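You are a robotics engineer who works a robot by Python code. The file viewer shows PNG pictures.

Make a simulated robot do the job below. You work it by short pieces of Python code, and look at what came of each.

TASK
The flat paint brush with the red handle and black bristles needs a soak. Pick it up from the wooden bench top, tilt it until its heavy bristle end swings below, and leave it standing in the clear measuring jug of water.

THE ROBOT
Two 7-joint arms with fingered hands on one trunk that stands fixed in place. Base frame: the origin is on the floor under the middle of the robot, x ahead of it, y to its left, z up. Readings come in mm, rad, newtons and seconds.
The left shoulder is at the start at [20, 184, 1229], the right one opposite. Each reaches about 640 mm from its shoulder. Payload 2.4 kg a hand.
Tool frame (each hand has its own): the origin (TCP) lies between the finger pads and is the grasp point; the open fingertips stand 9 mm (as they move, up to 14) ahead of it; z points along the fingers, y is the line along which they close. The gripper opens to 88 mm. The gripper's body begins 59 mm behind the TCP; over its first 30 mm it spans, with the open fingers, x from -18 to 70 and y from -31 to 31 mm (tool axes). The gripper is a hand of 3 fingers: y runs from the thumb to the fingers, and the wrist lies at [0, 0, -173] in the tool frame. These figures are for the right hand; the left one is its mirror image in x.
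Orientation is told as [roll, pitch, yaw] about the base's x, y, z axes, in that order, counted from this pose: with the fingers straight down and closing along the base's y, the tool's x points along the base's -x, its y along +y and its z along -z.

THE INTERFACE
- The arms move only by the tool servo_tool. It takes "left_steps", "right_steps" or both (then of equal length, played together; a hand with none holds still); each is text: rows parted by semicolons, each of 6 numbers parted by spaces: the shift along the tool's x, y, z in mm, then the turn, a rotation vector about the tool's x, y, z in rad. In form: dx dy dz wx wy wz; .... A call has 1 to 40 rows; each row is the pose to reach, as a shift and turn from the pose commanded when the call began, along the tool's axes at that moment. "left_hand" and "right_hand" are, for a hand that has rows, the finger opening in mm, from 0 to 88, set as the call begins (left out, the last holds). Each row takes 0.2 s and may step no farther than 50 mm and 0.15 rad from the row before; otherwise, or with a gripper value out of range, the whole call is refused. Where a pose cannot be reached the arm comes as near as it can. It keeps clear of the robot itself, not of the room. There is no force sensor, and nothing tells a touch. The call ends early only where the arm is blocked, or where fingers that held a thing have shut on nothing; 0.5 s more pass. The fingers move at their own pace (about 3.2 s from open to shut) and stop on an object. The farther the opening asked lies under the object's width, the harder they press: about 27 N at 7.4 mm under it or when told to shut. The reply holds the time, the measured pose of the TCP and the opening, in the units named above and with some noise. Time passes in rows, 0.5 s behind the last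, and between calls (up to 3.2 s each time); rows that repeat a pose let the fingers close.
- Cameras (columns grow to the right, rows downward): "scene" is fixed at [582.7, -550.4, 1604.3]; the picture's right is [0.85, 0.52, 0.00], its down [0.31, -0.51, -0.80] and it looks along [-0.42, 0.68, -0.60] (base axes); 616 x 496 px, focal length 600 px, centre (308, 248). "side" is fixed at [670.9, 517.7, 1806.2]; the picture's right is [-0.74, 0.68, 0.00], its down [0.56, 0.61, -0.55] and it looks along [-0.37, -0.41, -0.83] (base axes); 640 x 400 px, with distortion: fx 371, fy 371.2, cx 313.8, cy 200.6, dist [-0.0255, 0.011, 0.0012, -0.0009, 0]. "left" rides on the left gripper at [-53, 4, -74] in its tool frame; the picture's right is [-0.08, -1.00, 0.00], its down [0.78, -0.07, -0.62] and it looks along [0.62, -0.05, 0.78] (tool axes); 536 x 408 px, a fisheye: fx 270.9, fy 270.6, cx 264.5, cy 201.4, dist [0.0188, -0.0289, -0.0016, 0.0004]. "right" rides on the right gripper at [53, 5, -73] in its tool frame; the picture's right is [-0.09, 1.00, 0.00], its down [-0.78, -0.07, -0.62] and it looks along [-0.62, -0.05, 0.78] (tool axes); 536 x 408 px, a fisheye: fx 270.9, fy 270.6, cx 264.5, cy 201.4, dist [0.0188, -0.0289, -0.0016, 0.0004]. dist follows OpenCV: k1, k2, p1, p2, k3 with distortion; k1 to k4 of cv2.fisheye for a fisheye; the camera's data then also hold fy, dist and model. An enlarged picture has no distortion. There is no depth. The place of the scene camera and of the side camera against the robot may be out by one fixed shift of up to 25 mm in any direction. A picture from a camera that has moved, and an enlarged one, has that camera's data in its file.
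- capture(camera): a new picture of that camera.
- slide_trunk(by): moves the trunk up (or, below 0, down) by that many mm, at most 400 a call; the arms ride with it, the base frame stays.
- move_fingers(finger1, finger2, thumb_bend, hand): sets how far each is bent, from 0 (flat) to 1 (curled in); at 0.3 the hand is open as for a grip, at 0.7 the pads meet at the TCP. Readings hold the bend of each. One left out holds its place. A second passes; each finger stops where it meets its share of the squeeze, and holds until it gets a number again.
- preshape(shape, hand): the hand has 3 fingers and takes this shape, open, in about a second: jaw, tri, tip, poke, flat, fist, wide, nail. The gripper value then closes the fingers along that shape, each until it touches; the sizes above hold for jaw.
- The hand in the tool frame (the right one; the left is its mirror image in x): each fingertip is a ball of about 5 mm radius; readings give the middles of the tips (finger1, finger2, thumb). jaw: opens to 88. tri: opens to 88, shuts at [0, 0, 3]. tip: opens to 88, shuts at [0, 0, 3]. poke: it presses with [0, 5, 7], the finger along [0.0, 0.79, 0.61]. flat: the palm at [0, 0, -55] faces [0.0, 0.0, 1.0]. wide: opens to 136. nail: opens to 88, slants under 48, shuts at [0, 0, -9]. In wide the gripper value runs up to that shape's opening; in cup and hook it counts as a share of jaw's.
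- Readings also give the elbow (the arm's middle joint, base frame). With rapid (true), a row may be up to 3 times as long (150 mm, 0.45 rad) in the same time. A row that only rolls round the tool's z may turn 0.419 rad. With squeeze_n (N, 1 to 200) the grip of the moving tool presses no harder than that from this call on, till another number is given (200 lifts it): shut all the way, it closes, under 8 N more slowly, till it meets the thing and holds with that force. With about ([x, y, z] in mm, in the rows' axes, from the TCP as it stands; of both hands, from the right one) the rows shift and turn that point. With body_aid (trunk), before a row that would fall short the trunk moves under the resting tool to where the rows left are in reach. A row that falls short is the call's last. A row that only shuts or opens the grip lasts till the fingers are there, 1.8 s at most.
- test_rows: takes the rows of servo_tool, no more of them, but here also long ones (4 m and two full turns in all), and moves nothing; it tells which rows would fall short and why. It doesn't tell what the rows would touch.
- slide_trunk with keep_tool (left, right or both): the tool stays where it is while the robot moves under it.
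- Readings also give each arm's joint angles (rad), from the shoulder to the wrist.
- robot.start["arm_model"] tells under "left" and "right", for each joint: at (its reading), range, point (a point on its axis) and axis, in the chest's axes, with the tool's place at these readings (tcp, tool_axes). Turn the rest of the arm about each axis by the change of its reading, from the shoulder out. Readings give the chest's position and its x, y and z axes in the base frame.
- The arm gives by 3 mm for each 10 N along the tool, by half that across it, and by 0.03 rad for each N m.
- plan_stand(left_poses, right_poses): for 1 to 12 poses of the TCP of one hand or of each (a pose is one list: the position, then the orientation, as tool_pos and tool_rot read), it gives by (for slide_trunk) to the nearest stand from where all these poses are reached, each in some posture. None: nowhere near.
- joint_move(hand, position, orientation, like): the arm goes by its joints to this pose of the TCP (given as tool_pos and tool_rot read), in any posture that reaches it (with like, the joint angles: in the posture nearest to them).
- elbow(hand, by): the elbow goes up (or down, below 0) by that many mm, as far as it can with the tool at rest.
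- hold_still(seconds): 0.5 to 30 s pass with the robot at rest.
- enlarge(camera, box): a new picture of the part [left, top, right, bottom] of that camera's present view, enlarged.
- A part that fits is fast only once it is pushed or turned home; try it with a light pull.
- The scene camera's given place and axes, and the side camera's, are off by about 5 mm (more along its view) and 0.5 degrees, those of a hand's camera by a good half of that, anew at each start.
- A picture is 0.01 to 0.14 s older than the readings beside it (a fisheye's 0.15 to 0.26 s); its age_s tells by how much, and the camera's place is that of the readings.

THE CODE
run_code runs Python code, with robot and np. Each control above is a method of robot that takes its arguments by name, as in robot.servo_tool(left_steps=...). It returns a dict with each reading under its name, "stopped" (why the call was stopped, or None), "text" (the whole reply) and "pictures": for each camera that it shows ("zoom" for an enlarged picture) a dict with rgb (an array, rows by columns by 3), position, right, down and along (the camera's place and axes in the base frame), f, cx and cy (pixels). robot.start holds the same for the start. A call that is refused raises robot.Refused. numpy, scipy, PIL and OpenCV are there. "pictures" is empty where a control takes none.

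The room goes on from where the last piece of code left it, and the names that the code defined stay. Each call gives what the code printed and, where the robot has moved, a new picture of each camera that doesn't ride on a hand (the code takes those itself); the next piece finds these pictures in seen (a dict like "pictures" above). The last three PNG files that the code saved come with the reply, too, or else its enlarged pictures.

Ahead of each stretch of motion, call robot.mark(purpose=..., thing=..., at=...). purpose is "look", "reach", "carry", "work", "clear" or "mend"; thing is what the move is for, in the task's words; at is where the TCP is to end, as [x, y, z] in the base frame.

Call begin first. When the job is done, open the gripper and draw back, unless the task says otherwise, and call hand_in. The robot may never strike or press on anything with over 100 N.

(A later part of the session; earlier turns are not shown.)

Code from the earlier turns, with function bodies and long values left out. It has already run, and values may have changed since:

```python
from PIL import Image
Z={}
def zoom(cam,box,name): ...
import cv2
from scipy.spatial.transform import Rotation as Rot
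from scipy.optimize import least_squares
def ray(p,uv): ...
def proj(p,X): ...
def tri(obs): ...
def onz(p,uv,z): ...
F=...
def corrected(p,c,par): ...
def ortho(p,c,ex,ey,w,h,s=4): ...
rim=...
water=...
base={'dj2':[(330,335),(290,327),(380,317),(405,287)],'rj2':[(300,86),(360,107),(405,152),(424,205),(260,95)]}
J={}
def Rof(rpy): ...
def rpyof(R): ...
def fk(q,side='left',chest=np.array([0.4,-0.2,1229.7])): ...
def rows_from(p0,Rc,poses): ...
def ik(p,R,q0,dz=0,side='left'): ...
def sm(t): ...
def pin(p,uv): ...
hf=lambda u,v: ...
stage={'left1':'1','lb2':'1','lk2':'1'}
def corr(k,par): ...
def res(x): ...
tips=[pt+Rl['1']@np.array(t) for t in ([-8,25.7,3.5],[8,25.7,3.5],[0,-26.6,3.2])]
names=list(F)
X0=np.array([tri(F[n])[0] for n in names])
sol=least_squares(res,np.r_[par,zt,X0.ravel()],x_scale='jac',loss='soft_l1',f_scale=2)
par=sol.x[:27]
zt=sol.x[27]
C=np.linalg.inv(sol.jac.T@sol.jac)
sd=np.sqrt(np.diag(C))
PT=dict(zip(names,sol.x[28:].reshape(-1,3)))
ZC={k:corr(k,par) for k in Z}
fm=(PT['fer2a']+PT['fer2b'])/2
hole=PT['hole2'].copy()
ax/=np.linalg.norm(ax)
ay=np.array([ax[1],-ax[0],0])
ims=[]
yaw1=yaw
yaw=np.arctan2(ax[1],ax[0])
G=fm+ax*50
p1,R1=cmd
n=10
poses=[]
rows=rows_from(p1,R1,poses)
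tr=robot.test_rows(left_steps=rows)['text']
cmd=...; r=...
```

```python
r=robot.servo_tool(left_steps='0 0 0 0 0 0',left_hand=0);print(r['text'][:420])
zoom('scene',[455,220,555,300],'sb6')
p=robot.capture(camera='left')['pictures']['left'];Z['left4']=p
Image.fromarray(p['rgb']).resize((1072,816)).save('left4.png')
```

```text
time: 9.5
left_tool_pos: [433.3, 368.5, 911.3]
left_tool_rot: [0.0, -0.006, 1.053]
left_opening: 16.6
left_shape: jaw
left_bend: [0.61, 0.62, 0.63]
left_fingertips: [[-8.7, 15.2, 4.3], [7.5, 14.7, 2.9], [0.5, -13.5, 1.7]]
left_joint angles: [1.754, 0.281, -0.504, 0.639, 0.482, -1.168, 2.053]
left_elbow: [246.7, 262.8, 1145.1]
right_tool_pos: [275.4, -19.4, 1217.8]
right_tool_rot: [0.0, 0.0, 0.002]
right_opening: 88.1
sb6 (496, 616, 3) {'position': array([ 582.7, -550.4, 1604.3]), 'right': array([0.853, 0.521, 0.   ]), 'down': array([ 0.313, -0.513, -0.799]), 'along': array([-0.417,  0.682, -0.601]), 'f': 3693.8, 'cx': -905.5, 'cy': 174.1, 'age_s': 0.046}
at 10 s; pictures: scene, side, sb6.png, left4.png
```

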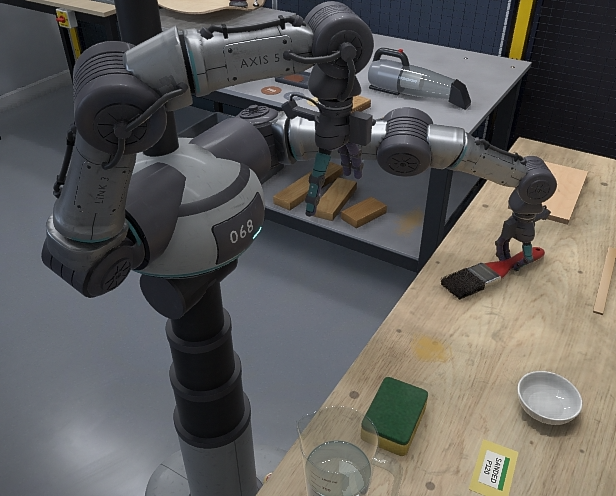

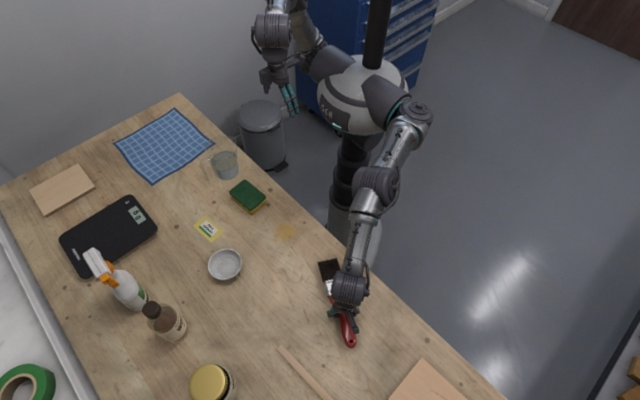

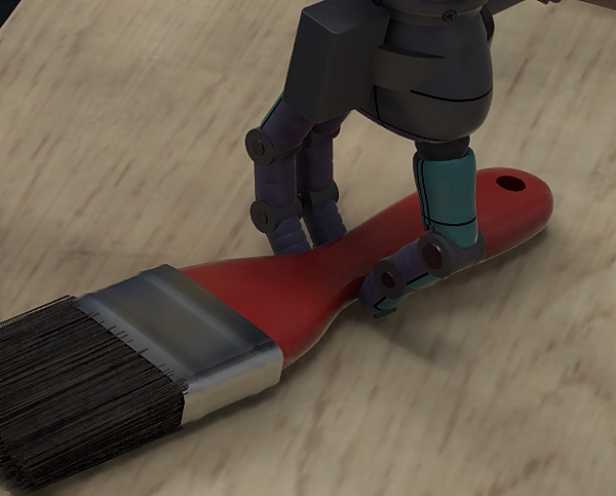

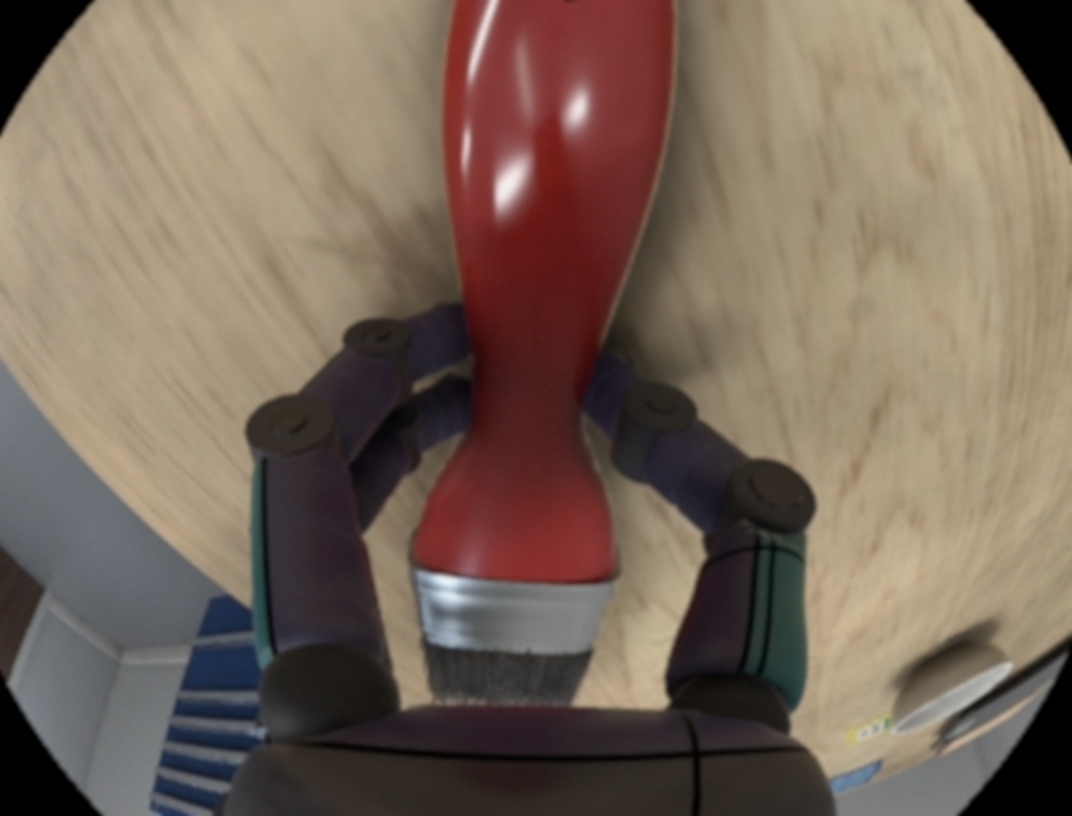

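```python
robot.mark(purpose='carry',thing='flat paint brush, to stand in the measuring jug of water',at=[400.,-205.,1044.])
r=robot.slide_trunk(by=150);print(r['text'])
p=robot.capture(camera='left')['pictures']['left'];Z['left5']=p
Image.fromarray(p['rgb']).resize((1072,816)).save('left5.png')
zoom('scene',[440,130,580,240],'sb7')
zoom('scene',[270,376,430,496],'sj7')
```

```text
time: 11.9
left_tool_pos: [433.3, 368.7, 1059.3]
left_tool_rot: [0.0, -0.006, 1.053]
left_opening: 16.6
left_shape: jaw
left_bend: [0.61, 0.62, 0.63]
left_fingertips: [[-8.7, 15.2, 4.3], [7.9, 13.2, 4.7], [0.5, -13.5, 1.7]]
left_joint angles: [1.759, 0.279, -0.501, 0.649, 0.478, -1.161, 2.051]
left_elbow: [243.9, 259.4, 1297.2]
right_tool_pos: [275.9, -19.6, 1368.7]
right_tool_rot: [0.0, 0.0, 0.0]
right_opening: 88.1
right_shape: jaw
right_bend: [0.3, 0.3, 0.3]
right_fingertips: [[8.1, 48.1, 4.2], [-8.2, 49.0, 4.2], [-0.5, -49.6, 3.4]]
right_joint angles: [2.805, 0.017, 0.84, 1.272, -0.262, -1.649, -0.784]
right_elbow: [119.0, -169.4, 1500.3]
trunk travel left (down, up): [-492.0, 338.0]
chest position: [-0.3, 0.3, 1278.9]
chest axes: [[1.0, 0.0, -0.0004], [0.0, 1.0, -0.0002], [0.0004, 0.0002, 1.0]]
sb7 (496, 616, 3) {'position': array([ 582.7, -550.4, 1604.3]), 'right': array([0.853, 0.521, 0.   ]), 'down': array([ 0.313, -0.513, -0.799]), 'along': array([-0.417,  0.682, -0.601]), 'f': 2638.4, 'cx': -580.8, 'cy': 525.2, 'age_s': 0.051}
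sj7 (496, 616, 3) {'position': array([ 582.7, -550.4, 1604.3]), 'right': array([0.853, 0.521, 0.   ]), 'down': array([ 0.313, -0.513, -0.799]), 'along': array([-0.417,  0.682, -0.601]), 'f': 2308.6, 'cx': 146.3, 'cy': -458.8, 'age_s': 0.051}
at 12 s; pictures: scene, side, left5.png, sb7.png, sj7.png
```

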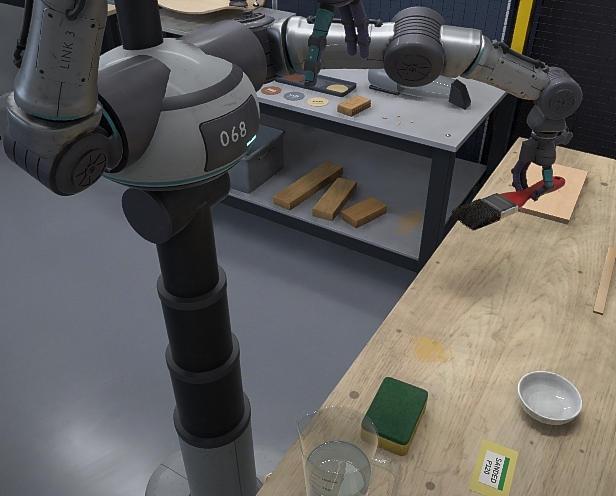

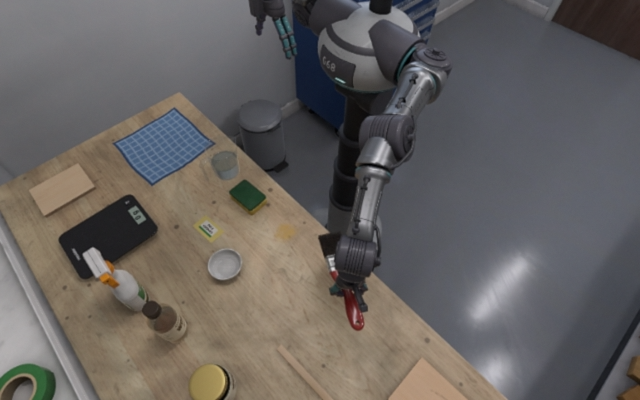

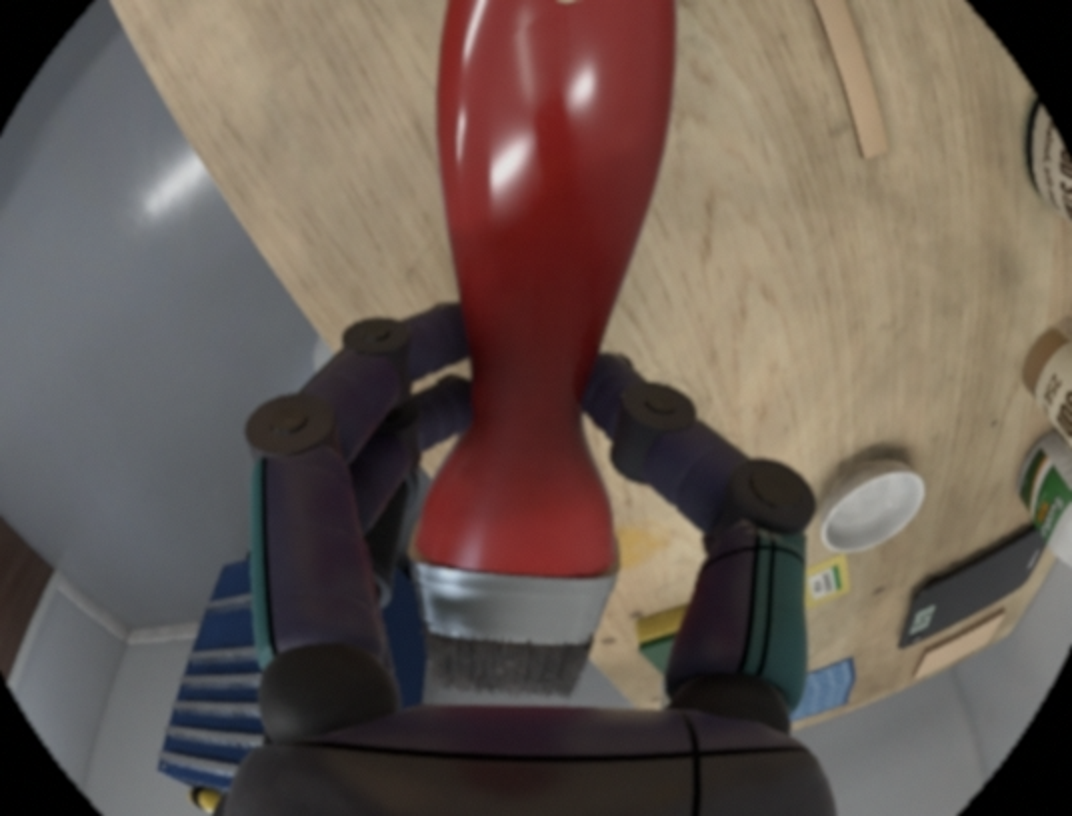

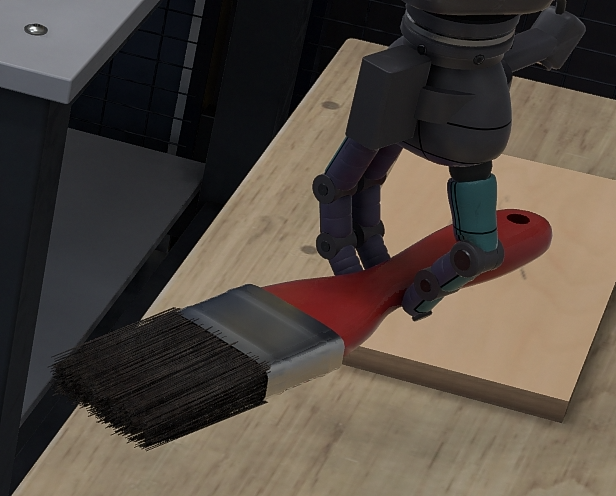

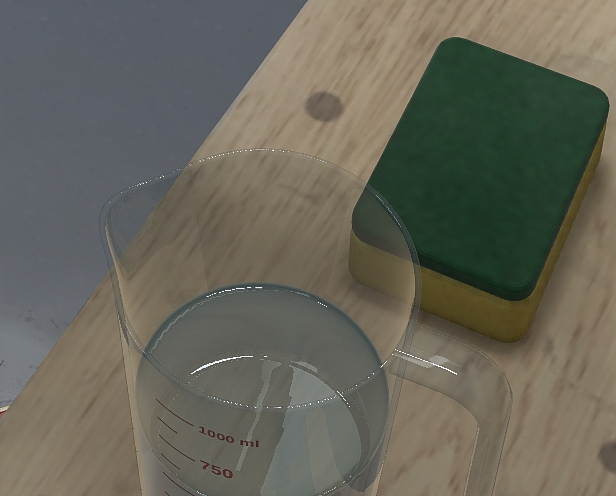

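```python
for nm,dd,z0 in [('rim',rim,1050),('water',water,960),('base',base,900)]:
    def rr(x):
        z=x[2] if nm!='base' else 902
        return [np.linalg.norm(onz(ZC[k],uv,z)[:2]-x[:2])-x[3] for k,l in dd.items() for uv in l]
    s=least_squares(rr,[370,-180,z0,50]);print(nm,s.x,np.abs(s.fun).max());J[nm]=s.x
Z['dfull']=seen['side'];cf=corr('dfull',par)
print('bottle',onz(cf,(172,327),905),'spray',onz(cf,(133,297),905),'bowl',onz(cf,(225,265),920),'jar',onz(cf,(215,385),930))
JC=np.array([*J['rim'][:2],0])
qn=np.array(r['left_joint angles']);p1=np.array(r['left_tool_pos']);R1=Rof(r['left_tool_rot'])
S=np.array([20,184.,0])
def carry(h,n=26,pit=-1.47):
    Re=Rof([0,pit,h]);tipl=np.array([145,0,8.])
    B=JC+[0,0,1040]-Re@tipl
    w0=p1-173*R1[:,2]-S;w1=B-173*Re[:,2]-S
    pol=lambda w:np.array([np.hypot(*w[:2]),np.arctan2(w[1],w[0]),w[2]])
    a,b=pol(w0),pol(w1);out=[]
    for i in range(1,n+1):
        s=sm(i/n);c=a+(b-a)*s
        c[0]=a[0]+(b[0]-a[0])*(1-(1-s)**1.6)
        R=Rof([0,pit*s,yaw+(h-yaw)*s])
        out.append((S+[c[0]*np.cos(c[1]),c[0]*np.sin(c[1]),c[2]]+173*R[:,2],R))
    return out
RH=np.array([[276,35,1362],[276,35,1400],[276,10,1440],[223,-15,1441],[276,-70,1362]])
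def segd(a,b,P):
    t=np.clip((P-a)@(b-a)/((b-a)@(b-a)),0,1);return np.linalg.norm(a+t[:,None]*(b-a)-P,axis=1).min()
for h in [-50,-60]:
    poses=carry(np.radians(h));q=qn.copy()
    for i,(p,R) in enumerate(poses):
        q,e,P=ik(p,R,q,49)
        if i%3==1: print(p.round(),'tip',(p+R@[145,0,8]).round(),q.round(2),'el',P[3].round(),round(segd(P[3],P[5],RH)))
    print(robot.test_rows(left_steps=rows_from(p1,R1,poses))['text'])
```

```text
rim [ 379.138 -178.982 1008.593   44.276] 1.8965393107007955
water [ 379.248 -179.261  948.575   38.515] 1.9695898925492372
base [ 378.014 -179.406  900.022   36.129] 1.9319927214318966
bottle [745.618 117.791 905.   ] spray [778.511 -10.298 905.   ] bowl [565.136  80.318 920.   ] jar [738.812 295.022 930.   ]
[ 436.  362. 1059.] tip [ 360.  239. 1047.] [ 1.77  0.25 -0.5   0.68  0.47 -1.13  2.03] el [ 249.  256. 1301.] 231
[ 452.  334. 1058.] tip [ 359.  225. 1030.] [ 1.84  0.12 -0.49  0.88  0.45 -0.92  1.94] el [ 254.  225. 1320.] 195
[ 477.  281. 1062.] tip [ 368.  203. 1007.] [ 1.92 -0.06 -0.43  1.1   0.43 -0.61  1.82] el [ 253.  179. 1339.] 148
[ 503.  200. 1075.] tip [390. 164. 990.] [ 2.02 -0.23 -0.28  1.3   0.4  -0.24  1.69] el [ 242.  136. 1358.] 107
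[ 511.   95. 1098.] tip [418.  97. 986.] [ 2.11 -0.33 -0.03  1.45  0.29  0.15  1.59] el [ 228.  108. 1373.] 75
[ 490.  -16. 1127.] tip [430.   6. 996.] [ 2.17 -0.4   0.19  1.55  0.12  0.49  1.56] el [ 214.   86. 1382.] 52
[ 446. -107. 1155.] tip [ 417.  -87. 1015.] [ 2.18 -0.4   0.43  1.61 -0.01  0.74  1.43] el [ 211.   80. 1383.] 51
[ 402. -164. 1177.] tip [ 392. -154. 1032.] [ 2.15 -0.4   0.59  1.63 -0.14  0.88  1.34] el [ 212.   77. 1378.] 56
[ 383. -184. 1185.] tip [ 379. -179. 1040.] [ 2.13 -0.4   0.65  1.63 -0.19  0.93  1.31] el [ 213.   76. 1374.] 58
every row is in reach
left fingertips at the last pose, as now bent (base frame): [[397.0, -178.0, 1197.0], [395.0, -177.0, 1181.0], [373.0, -193.0, 1189.0]]
[ 436.  363. 1059.] tip [ 360.  240. 1047.] [ 1.77  0.26 -0.5   0.67  0.47 -1.13  2.03] el [ 248.  257. 1300.] 232
[ 452.  337. 1058.] tip [ 358.  230. 1030.] [ 1.84  0.13 -0.49  0.87  0.45 -0.92  1.92] el [ 254.  227. 1318.] 198
[ 480.  287. 1062.] tip [ 367.  213. 1007.] [ 1.92 -0.03 -0.42  1.08  0.43 -0.61  1.77] el [ 253.  187. 1338.] 155
[ 509.  206. 1075.] tip [394. 177. 990.] [ 2.01 -0.16 -0.23  1.26  0.38 -0.23  1.59] el [ 245.  152. 1357.] 121
[ 519.   98. 1098.] tip [426. 109. 986.] [ 2.09 -0.19  0.06  1.41  0.21  0.15  1.44] el [ 237.  138. 1372.] 100
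[ 496.  -16. 1127.] tip [439.  12. 996.] [ 2.1  -0.19  0.33  1.51 -0.05  0.45  1.39] el [ 234.  129. 1376.] 80
[ 449. -109. 1155.] tip [ 423.  -85. 1015.] [ 2.08 -0.23  0.52  1.56 -0.29  0.66  1.38] el [ 232.  118. 1372.] 65
[ 402. -166. 1177.] tip [ 394. -154. 1032.] [ 2.06 -0.26  0.63  1.58 -0.47  0.78  1.39] el [ 231.  107. 1367.] 59
[ 382. -185. 1185.] tip [ 379. -179. 1040.] [ 2.05 -0.28  0.66  1.58 -0.53  0.81  1.4 ] el [ 230.  102. 1364.] 58
every row is in reach
left fingertips at the last pose, as now bent (base frame): [[397.0, -181.0, 1197.0], [395.0, -180.0, 1181.0], [371.0, -193.0, 1189.0]]
at 12 s; pictures: scene, side
```

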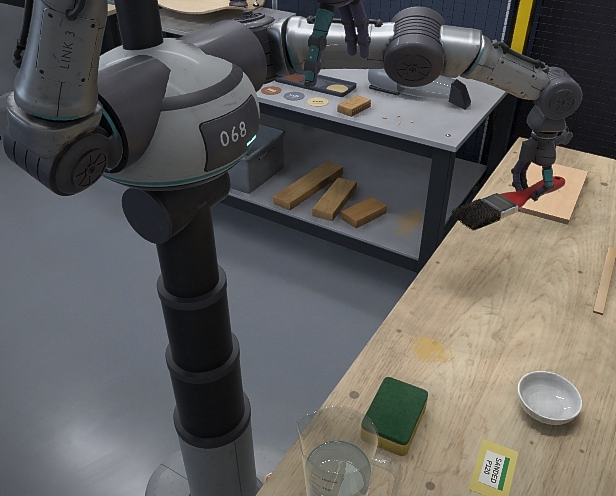

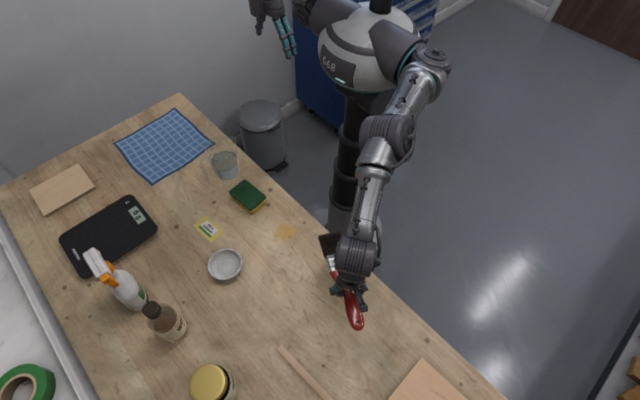

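```python
h=np.radians(-56);n=28
poses=carry(h,n)
poses=[(p+[0,0,28*np.sin(np.pi*sm((i+1)/n)**1.6)],R) for i,(p,R) in enumerate(poses)]
pp=[(p1,R1)]+poses
print(max(np.linalg.norm(a[0]-b[0]) for a,b in zip(pp,pp[1:])),max(Rot.from_matrix(a[1].T@b[1]).magnitude() for a,b in zip(pp,pp[1:])))
pc,Rcm=cmd[0]+[0,0,149],cmd[1]
rows=rows_from(pc,Rcm,poses)
rrows='; '.join(f'0 {-120*sm((i+1)/14):.2f} 0 0 0 0' for i in range(n))
tr=robot.test_rows(left_steps=rows,right_steps=rrows)['text'];print(tr)
if tr.startswith('every row'):
    r=robot.servo_tool(left_steps=rows,right_steps=rrows);print(r['text']);cmd=poses[-1];print(cmd)
    p=robot.capture(camera='left')['pictures']['left'];Z['left6']=p
    Image.fromarray(p['rgb']).resize((1072,816)).save('left6.png')
    zoom('scene',[220,220,460,496],'s8')
    zoom('side',[130,50,290,190],'d8')
```

```text
37.02213468916273 0.13397793755141207
every row is in reach
left fingertips at the last pose, as now bent (base frame): [[398.0, -180.0, 1193.0], [397.0, -179.0, 1177.0], [374.0, -193.0, 1185.0]]
right fingertips at the last pose, as now bent (base frame): [[267.0, -90.0, 1365.0], [283.0, -90.0, 1365.0], [275.0, -189.0, 1366.0]]
time: 17.9
left_tool_pos: [383.5, -185.0, 1185.0]
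left_tool_rot: [-0.026, -1.475, -0.949]
left_opening: 16.4
left_shape: jaw
left_bend: [0.62, 0.63, 0.63]
left_fingertips: [[-7.9, 14.1, 3.1], [7.9, 12.7, 3.5], [0.5, -13.5, 1.7]]
left_joint angles: [1.967, -0.211, 0.792, 1.602, -0.398, 0.803, 1.141]
left_elbow: [239.8, 115.0, 1351.1]
right_tool_pos: [274.5, -140.3, 1369.3]
right_tool_rot: [0.0, 0.0, 0.002]
right_opening: 88.1
right_shape: jaw
right_bend: [0.3, 0.3, 0.3]
right_fingertips: [[8.1, 48.1, 4.2], [-8.2, 49.0, 4.2], [-0.5, -49.6, 3.4]]
right_joint angles: [2.887, 0.41, 0.752, 1.529, -0.476, -1.688, -0.911]
right_elbow: [96.5, -262.9, 1494.2]
left joints allow a turn about the tool's z of: [4.363, -4.712]
right joints allow a turn about the tool's z of: [4.014, -2.443]
trunk travel left (down, up): [-492.0, 338.0]
chest position: [-0.4, -0.0, 1279.1]
chest axes: [[1.0, 0.0, -0.0003], [0.0, 1.0, 0.0001], [0.0003, -0.0001, 1.0]]
(array([ 382.846, -184.48 , 1185.069]), array([[-0.056,  0.829,  0.556],
       [ 0.083,  0.559, -0.825],
       [-0.995,  0.   , -0.101]]))
s8 (496, 616, 3) {'position': array([ 582.7, -550.4, 1604.3]), 'right': array([0.853, 0.521, 0.   ]), 'down': array([ 0.313, -0.513, -0.799]), 'along': array([-0.417,  0.682, -0.601]), 'f': 1077.6, 'cx': 250.5, 'cy': 50.3, 'age_s': 0.031}
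d8 (397, 640, 3) {'position': array([ 670.9,  517.7, 1806.2]), 'right': array([-0.737,  0.676,  0.   ]), 'down': array([ 0.563,  0.614, -0.553]), 'along': array([-0.373, -0.408, -0.833]), 'f': 1040.6, 'cx': 613.1, 'cy': 426.4, 'age_s': 0.043}
at 18 s; pictures: scene, side, left6.png, s8.png, d8.png
```

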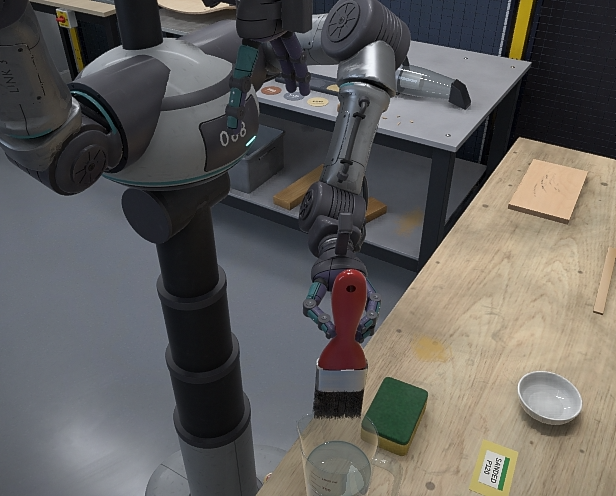

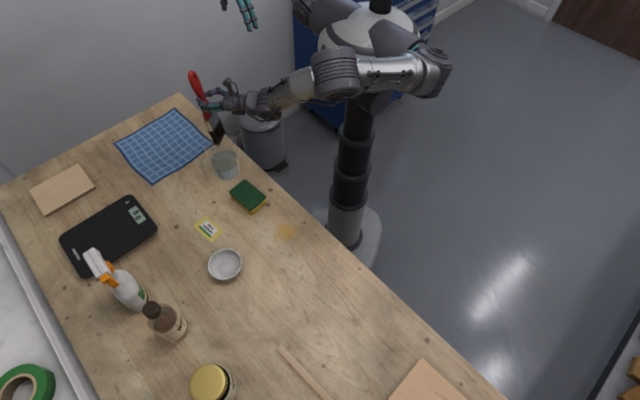

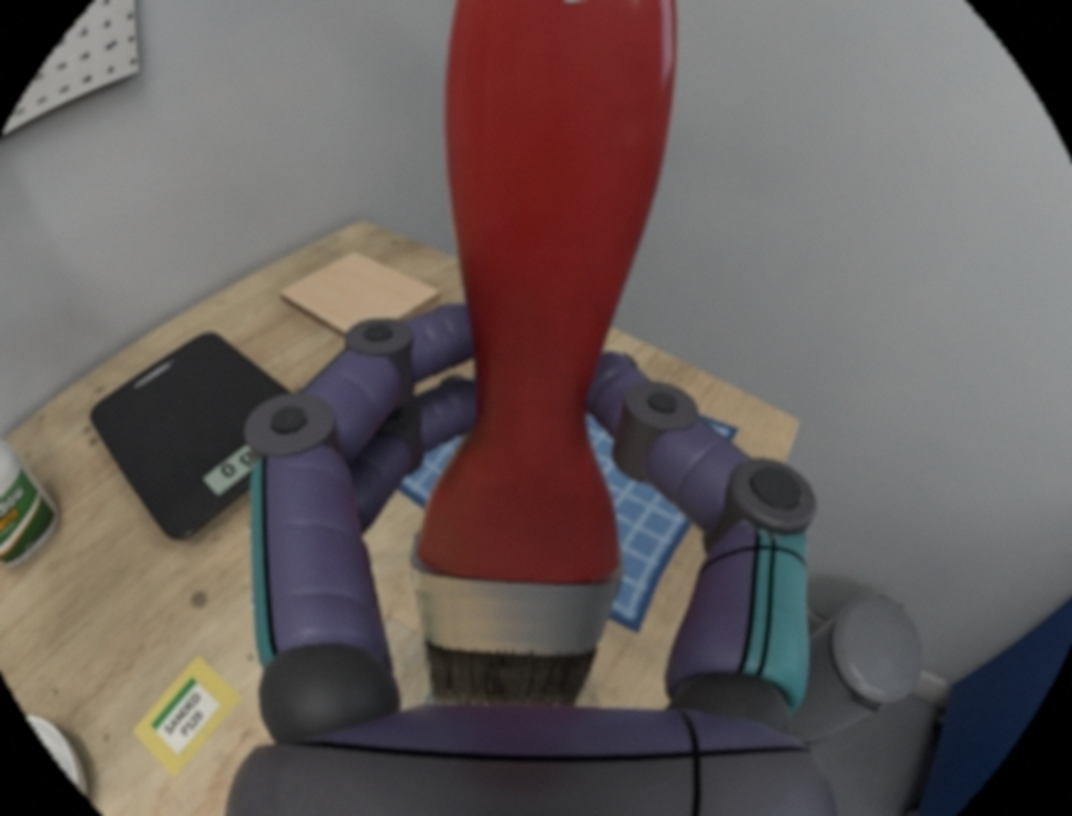

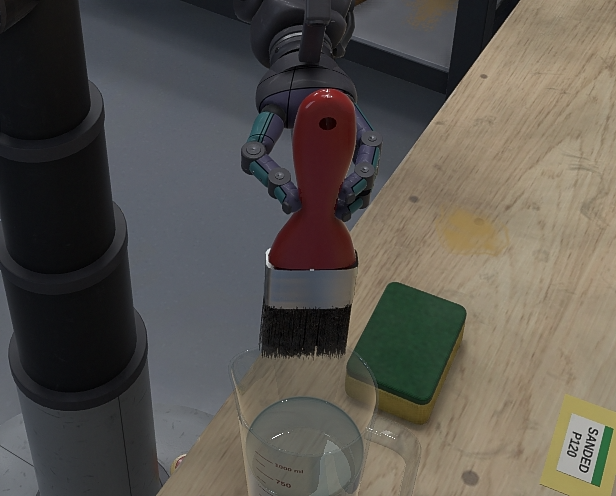

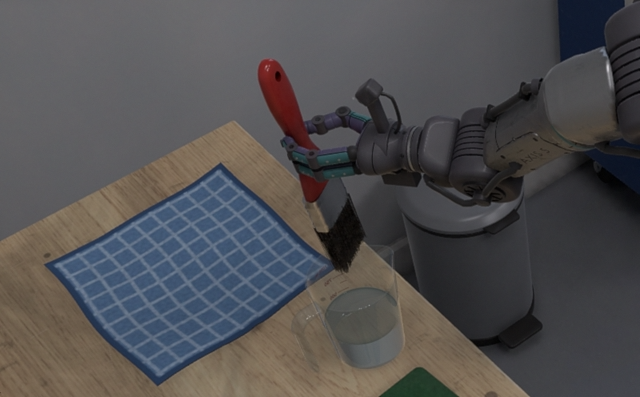

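```python
zoom('scene',[280,260,400,440],'s9');zoom('side',[175,65,255,185],'d9')
ZC={k:corr(k,par) for k in Z}
pt=np.array(r['left_tool_pos']);Rt=Rof(r['left_tool_rot'])
# brush frame: x toward the bristles, origin at the grip (s=50)
def draw(k,pb,Rb,sc=2):
    im=cv2.resize(Z[k]['rgb'],None,fx=sc,fy=sc,interpolation=cv2.INTER_CUBIC)
    im=np.clip(255*(im/255.)**0.7,0,255).astype(np.uint8)
    def pl(X,c): cv2.polylines(im,[np.round((proj(ZC[k],X)+.5)*sc-.5).astype(np.int32)],True,c,1,cv2.LINE_AA)
    for x,w,t in [(145,26,8),(89,25,8.5),(50,25,8.5)]:
        pl(pb+np.array([[x,w,t],[x,-w,t],[x,-w,-t],[x,w,-t]])@Rb.T,(0,255,0))
    pr=[(0,24.5),(20,18.5),(36,11.8),(48,9.8),(60,10.8),(80,13.8),(97,15.2),(115,13.5),(124,9),(129,0)]
    pl(pb+np.array([[50-s,w,0] for s,w in pr]+[[50-s,-w,0] for s,w in pr[::-1]])@Rb.T,(255,255,0))
    a=np.linspace(0,2*np.pi,60)
    for z,rad in [(J['rim'][2],J['rim'][3]),(902,36.3)]:
        pl(np.c_[JC[0]+rad*np.cos(a),JC[1]+rad*np.sin(a),0*a+z],(0,255,255))
    Image.fromarray(im).save('ov_'+k+'.png')
pb=pt+Rt@[0,0,1];Rb=Rt
draw('s9',pb,Rb);draw('d9',pb,Rb)
print(pb+Rb@[145,0,0])
```

```text
s9 (496, 616, 3) {'position': array([ 582.7, -550.4, 1604.3]), 'right': array([0.853, 0.521, 0.   ]), 'down': array([ 0.313, -0.513, -0.799]), 'along': array([-0.417,  0.682, -0.601]), 'f': 1652.4, 'cx': 219.8, 'cy': -33.1, 'age_s': 0.031}
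d9 (397, 640, 3) {'position': array([ 670.9,  517.7, 1806.2]), 'right': array([-0.737,  0.676,  0.   ]), 'down': array([ 0.563,  0.614, -0.553]), 'along': array([-0.373, -0.408, -0.833]), 'f': 1217.0, 'cx': 645.5, 'cy': 447.8, 'age_s': 0.043}
[ 375.98  -174.551 1040.569]
at 18 s; pictures: d9.png, ov_s9.png, ov_d9.png
```

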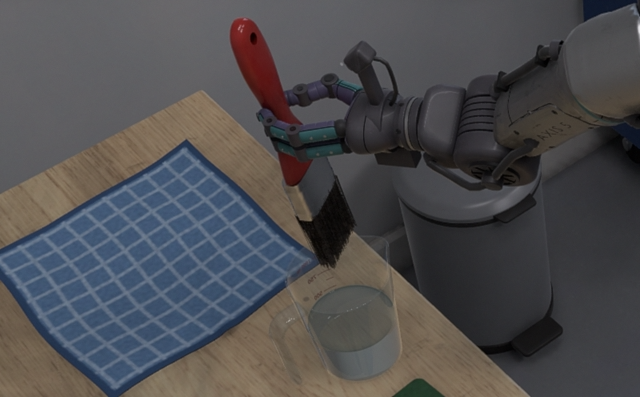

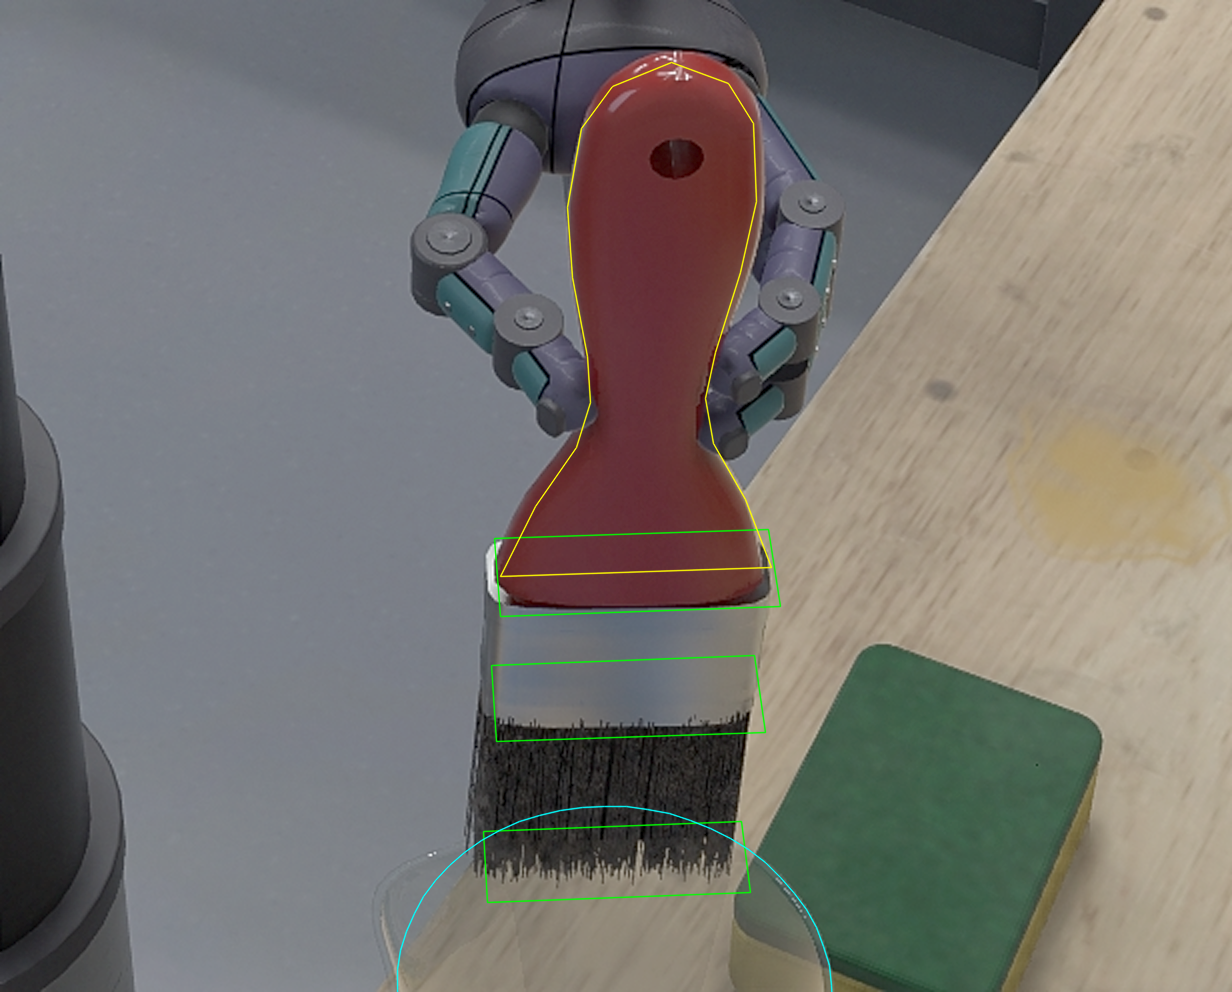

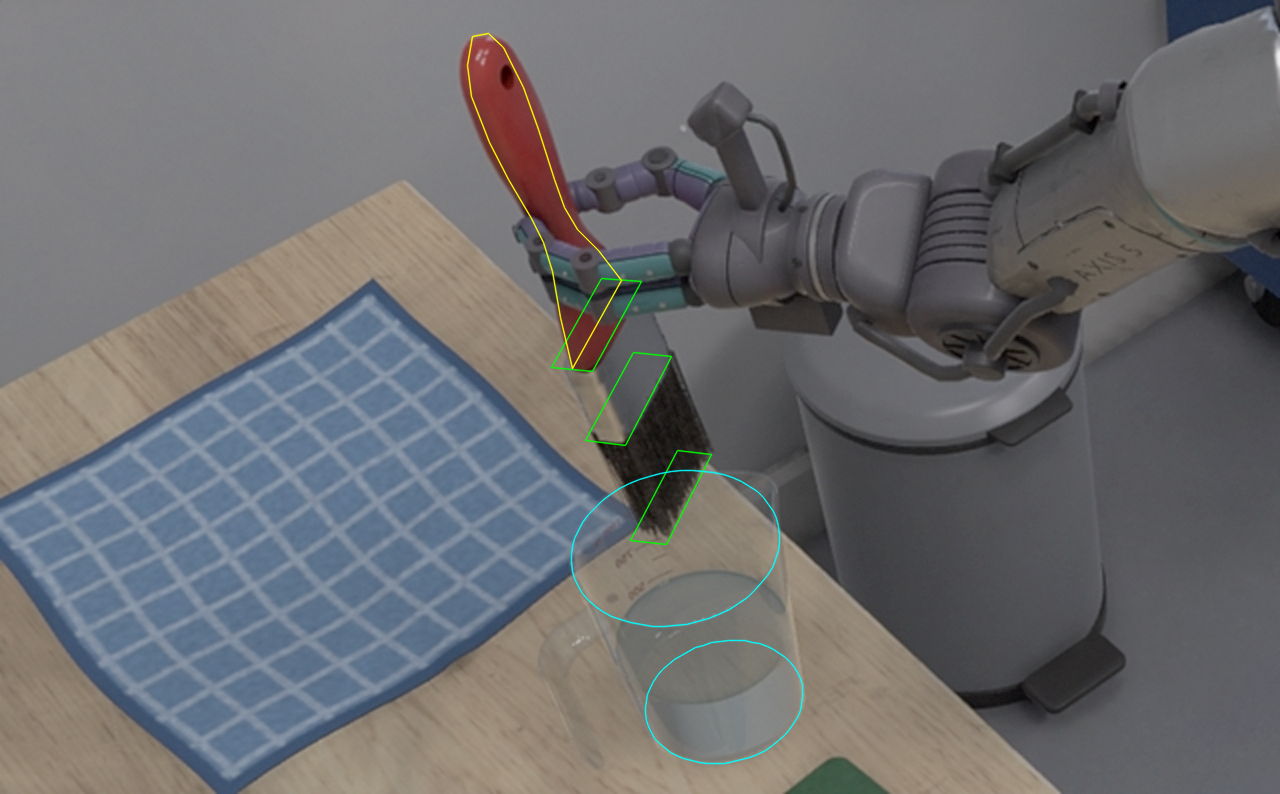

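```python
Rtb=Rot.from_rotvec([0,0.007,-0.0175]).as_matrix();tipl=np.array([0,-0.5,0.5])+Rtb@[145,0,0]
u=np.array([np.cos(h),np.sin(h),0])
Rbe=Rof([0,-np.radians(90-11.5),h]);Re=Rbe@Rtb.T
tip0=pt+Rt@tipl;tip1=JC+u*4.5+[-0.4,0,906]
dw=Rot.from_matrix(Rt.T@Re).as_rotvec();n=14;poses=[]
for i in range(1,n+1):
    t=i/n;s=sm(t);s2=sm(t/0.4)
    R=Rt@Rot.from_rotvec(dw*s).as_matrix()
    poses.append((tip0+(tip1-tip0)*np.array([s2,s2,s])-R@tipl,R))
print(tip0,tip1,poses[-1][0])
rows=rows_from(pt,Rt,poses)
tr=robot.test_rows(left_steps=rows)['text'];print(tr)
if tr.startswith('every row'):
    robot.mark(purpose='carry',thing='flat paint brush, to stand in the measuring jug of water',at=[float(v) for v in poses[-1][0]])
    r=robot.servo_tool(left_steps=rows);print(r['text']);cmd=poses[-1]
    pt=np.array(r['left_tool_pos']);Rt=Rof(r['left_tool_rot']);print('tip',pt+Rt@tipl)
    zoom('scene',[280,340,430,496],'s10');zoom('side',[180,95,260,190],'d10')
    ZC={k:corr(k,par) for k in Z}
    p=robot.capture(camera='left')['pictures']['left']
    Image.fromarray(p['rgb']).resize((1072,816)).save('left7.png')
    draw('s10',pt+Rt@[0,-.5,.5],Rt@Rtb);draw('d10',pt+Rt@[0,-.5,.5],Rt@Rtb)
```

```text
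[ 372.621 -175.009 1040.747] [ 381.255 -182.713  906.   ] [ 397.561 -205.994 1048.194]
every row is in reach
left fingertips at the last pose, as now bent (base frame): [[411.0, -201.0, 1056.0], [409.0, -199.0, 1041.0], [388.0, -214.0, 1048.0]]
time: 21.0
left_tool_pos: [396.7, -205.1, 1050.2]
left_tool_rot: [0.118, -1.368, -1.098]
left_opening: 16.4
left_shape: jaw
left_bend: [0.62, 0.63, 0.63]
left_fingertips: [[-7.9, 14.1, 3.1], [7.9, 12.7, 3.5], [0.5, -13.5, 1.7]]
left_joint angles: [1.367, -0.271, 0.855, 1.052, -0.707, 0.567, 1.004]
left_elbow: [238.4, 103.1, 1217.4]
right_tool_pos: [274.5, -140.5, 1369.3]
right_tool_rot: [0.0, 0.0, 0.002]
right_opening: 88.1
right_shape: jaw
right_bend: [0.3, 0.3, 0.3]
right_fingertips: [[8.1, 48.1, 4.2], [-8.2, 49.0, 4.2], [-0.5, -49.6, 3.4]]
right_joint angles: [2.887, 0.41, 0.752, 1.529, -0.476, -1.688, -0.911]
right_elbow: [96.5, -262.9, 1494.2]
left joints allow a turn about the tool's z of: [4.189, -5.236]
trunk travel left (down, up): [-492.0, 338.0]
chest position: [-0.5, -0.1, 1279.0]
chest axes: [[1.0, 0.0, -0.0003], [0.0, 1.0, 0.0002], [0.0003, -0.0002, 1.0]]
tip [ 380.595 -180.371  908.228]
s10 (496, 616, 3) {'position': array([ 582.7, -550.4, 1604.3]), 'right': array([0.853, 0.521, 0.   ]), 'down': array([ 0.313, -0.513, -0.799]), 'along': array([-0.417,  0.682, -0.601]), 'f': 1906.6, 'cx': 158.6, 'cy': -292.5, 'age_s': 0.026}
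d10 (397, 640, 3) {'position': array([ 670.9,  517.7, 1806.2]), 'right': array([-0.737,  0.676,  0.   ]), 'down': array([ 0.563,  0.614, -0.553]), 'along': array([-0.373, -0.408, -0.833]), 'f': 1541.0, 'cx': 710.6, 'cy': 440.7, 'age_s': 0.038}
at 21 s; pictures: scene, side, left7.png, ov_s10.png, ov_d10.png
```

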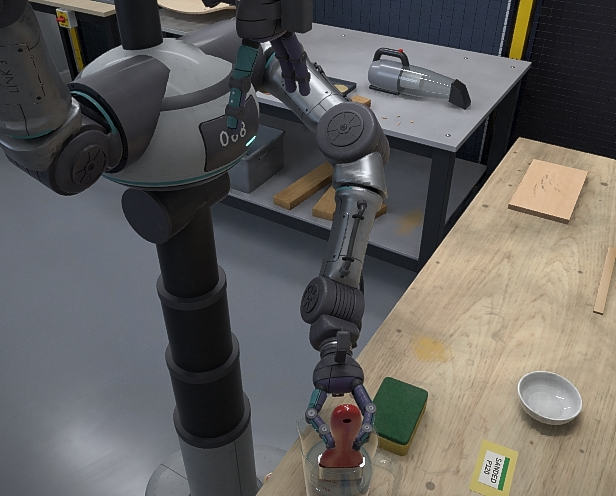

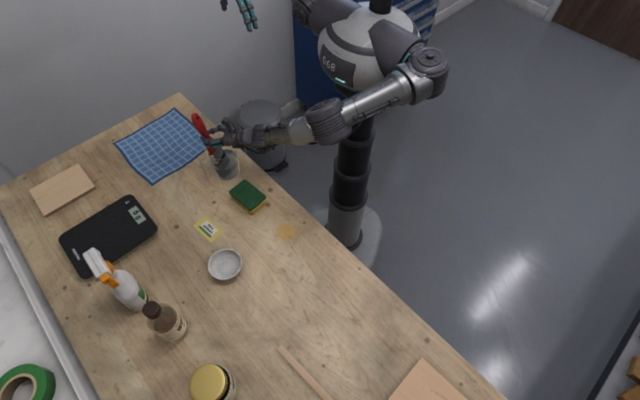

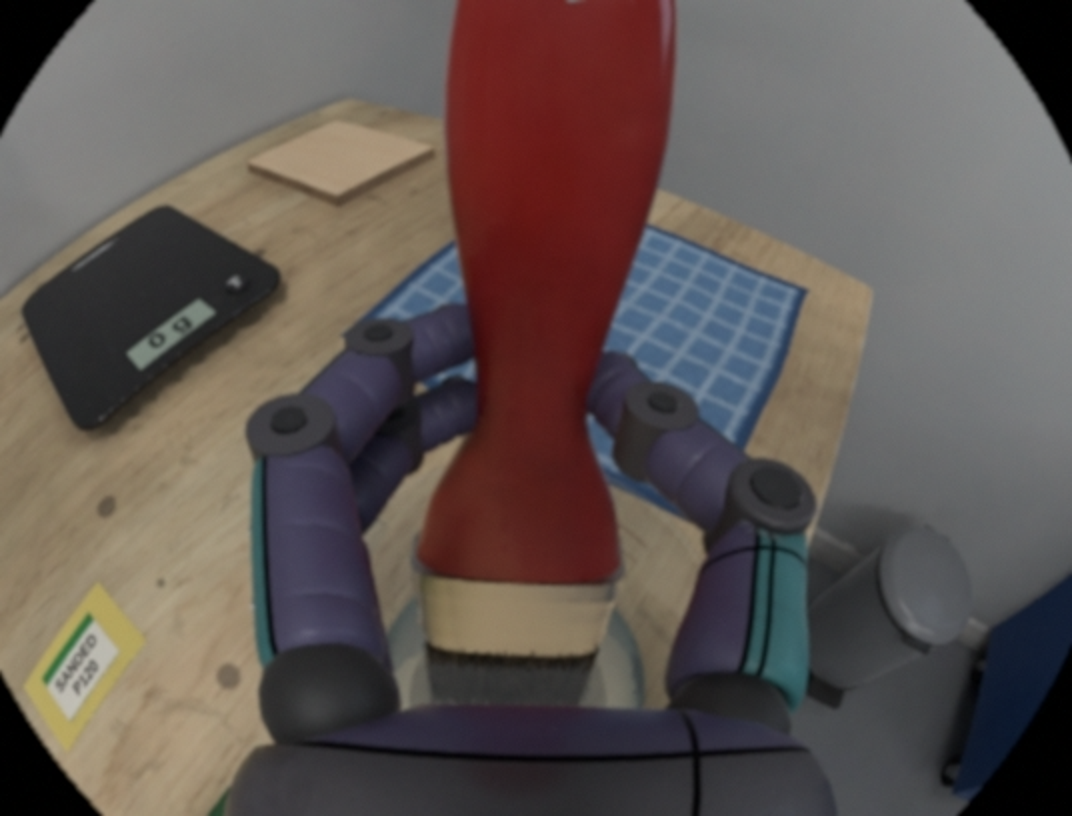

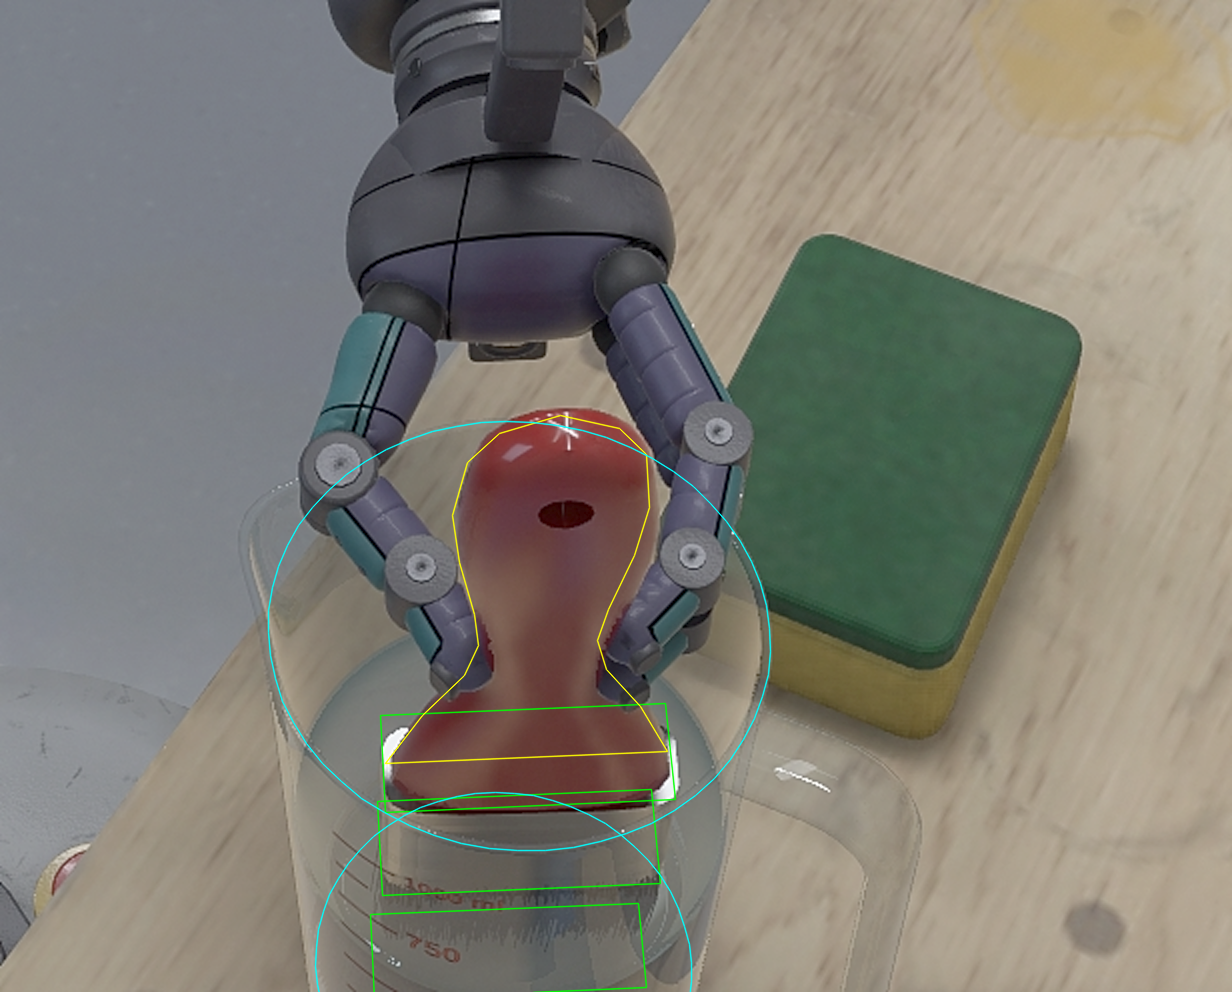

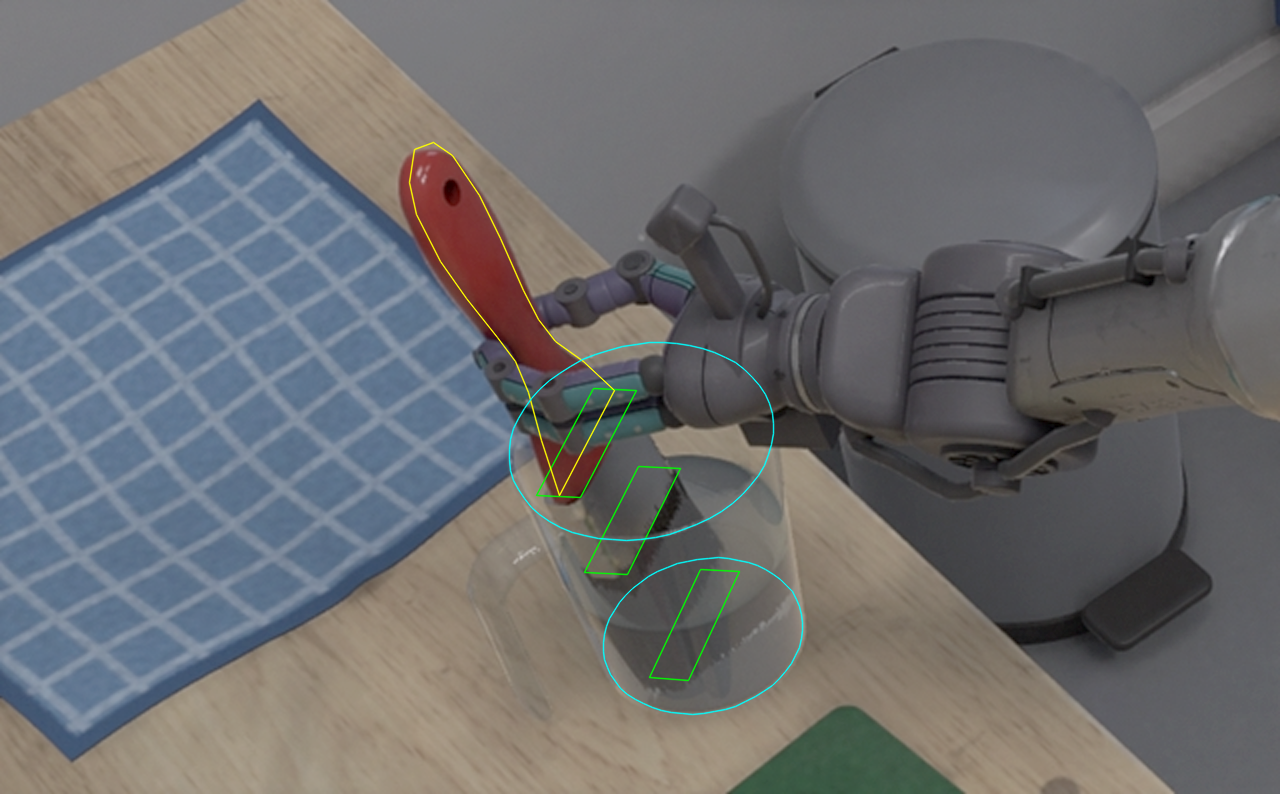

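```python
pc,Rcm=cmd;n=9
poses=[(pc-Rcm[:,2]*120*sm(i/n)+[0,0,45*sm((i/n-.25)/.75)],Rcm) for i in range(1,n+1)]
rows=rows_from(pc,Rcm,poses)
tr=robot.test_rows(left_steps=rows)['text'];print(tr)
if tr.startswith('every row'):
    robot.mark(purpose='clear',thing='flat paint brush standing in the jug',at=[float(v) for v in poses[-1][0]])
    r=robot.servo_tool(left_steps='0 0 0 0 0 0',left_hand=60);print(r['text'][:200])
    r=robot.servo_tool(left_steps=rows,left_hand=88);print(r['text'][:400]);cmd=poses[-1]
    zoom('scene',[280,370,430,496],'s11');zoom('side',[180,100,260,190],'d11')
    p=robot.capture(camera='left')['pictures']['left']
    Image.fromarray(p['rgb']).resize((1072,816)).save('left8.png')
```

```text
every row is in reach
left fingertips at the last pose, as now bent (base frame): [[346.0, -103.0, 1125.0], [343.0, -101.0, 1109.0], [322.0, -116.0, 1117.0]]
time: 22.8
left_tool_pos: [396.5, -205.1, 1050.4]
left_tool_rot: [0.117, -1.37, -1.096]
left_opening: 58.2
left_shape: jaw
left_bend: [0.43, 0.43, 0.44]
left_fingertips: [[-7.8, 36.0, 3.6], [7.7, 34.7
time: 24.9
left_tool_pos: [331.5, -108.7, 1117.7]
left_tool_rot: [0.117, -1.369, -1.096]
left_opening: 87.7
left_shape: jaw
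left_bend: [0.3, 0.3, 0.25]
left_fingertips: [[-8.2, 49.1, 4.4], [8.6, 49.7, 2.9], [-0.3, -50.3, 3.1]]
left_joint angles: [1.744, 0.124, 0.819, 2.0, -0.494, 0.939, 0.749]
left_elbow: [258.5, 193.3, 1302.1]
right_tool_pos: [274.4, -140.3, 1369.3]
right_tool_rot: [0.0, 0.0, 0.0
s11 (496, 616, 3) {'position': array([ 582.7, -550.4, 1604.3]), 'right': array([0.853, 0.521, 0.   ]), 'down': array([ 0.313, -0.513, -0.799]), 'along': array([-0.417,  0.682, -0.601]), 'f': 2360.5, 'cx': 123.0, 'cy': -480.3, 'age_s': 0.052}
d11 (397, 640, 3) {'position': array([ 670.9,  517.7, 1806.2]), 'right': array([-0.737,  0.676,  0.   ]), 'down': array([ 0.563,  0.614, -0.553]), 'along': array([-0.373, -0.408, -0.833]), 'f': 1626.1, 'cx': 732.2, 'cy': 443.1, 'age_s': 0.031}
at 25 s; pictures: scene, side, s11.png, d11.png, left8.png
```

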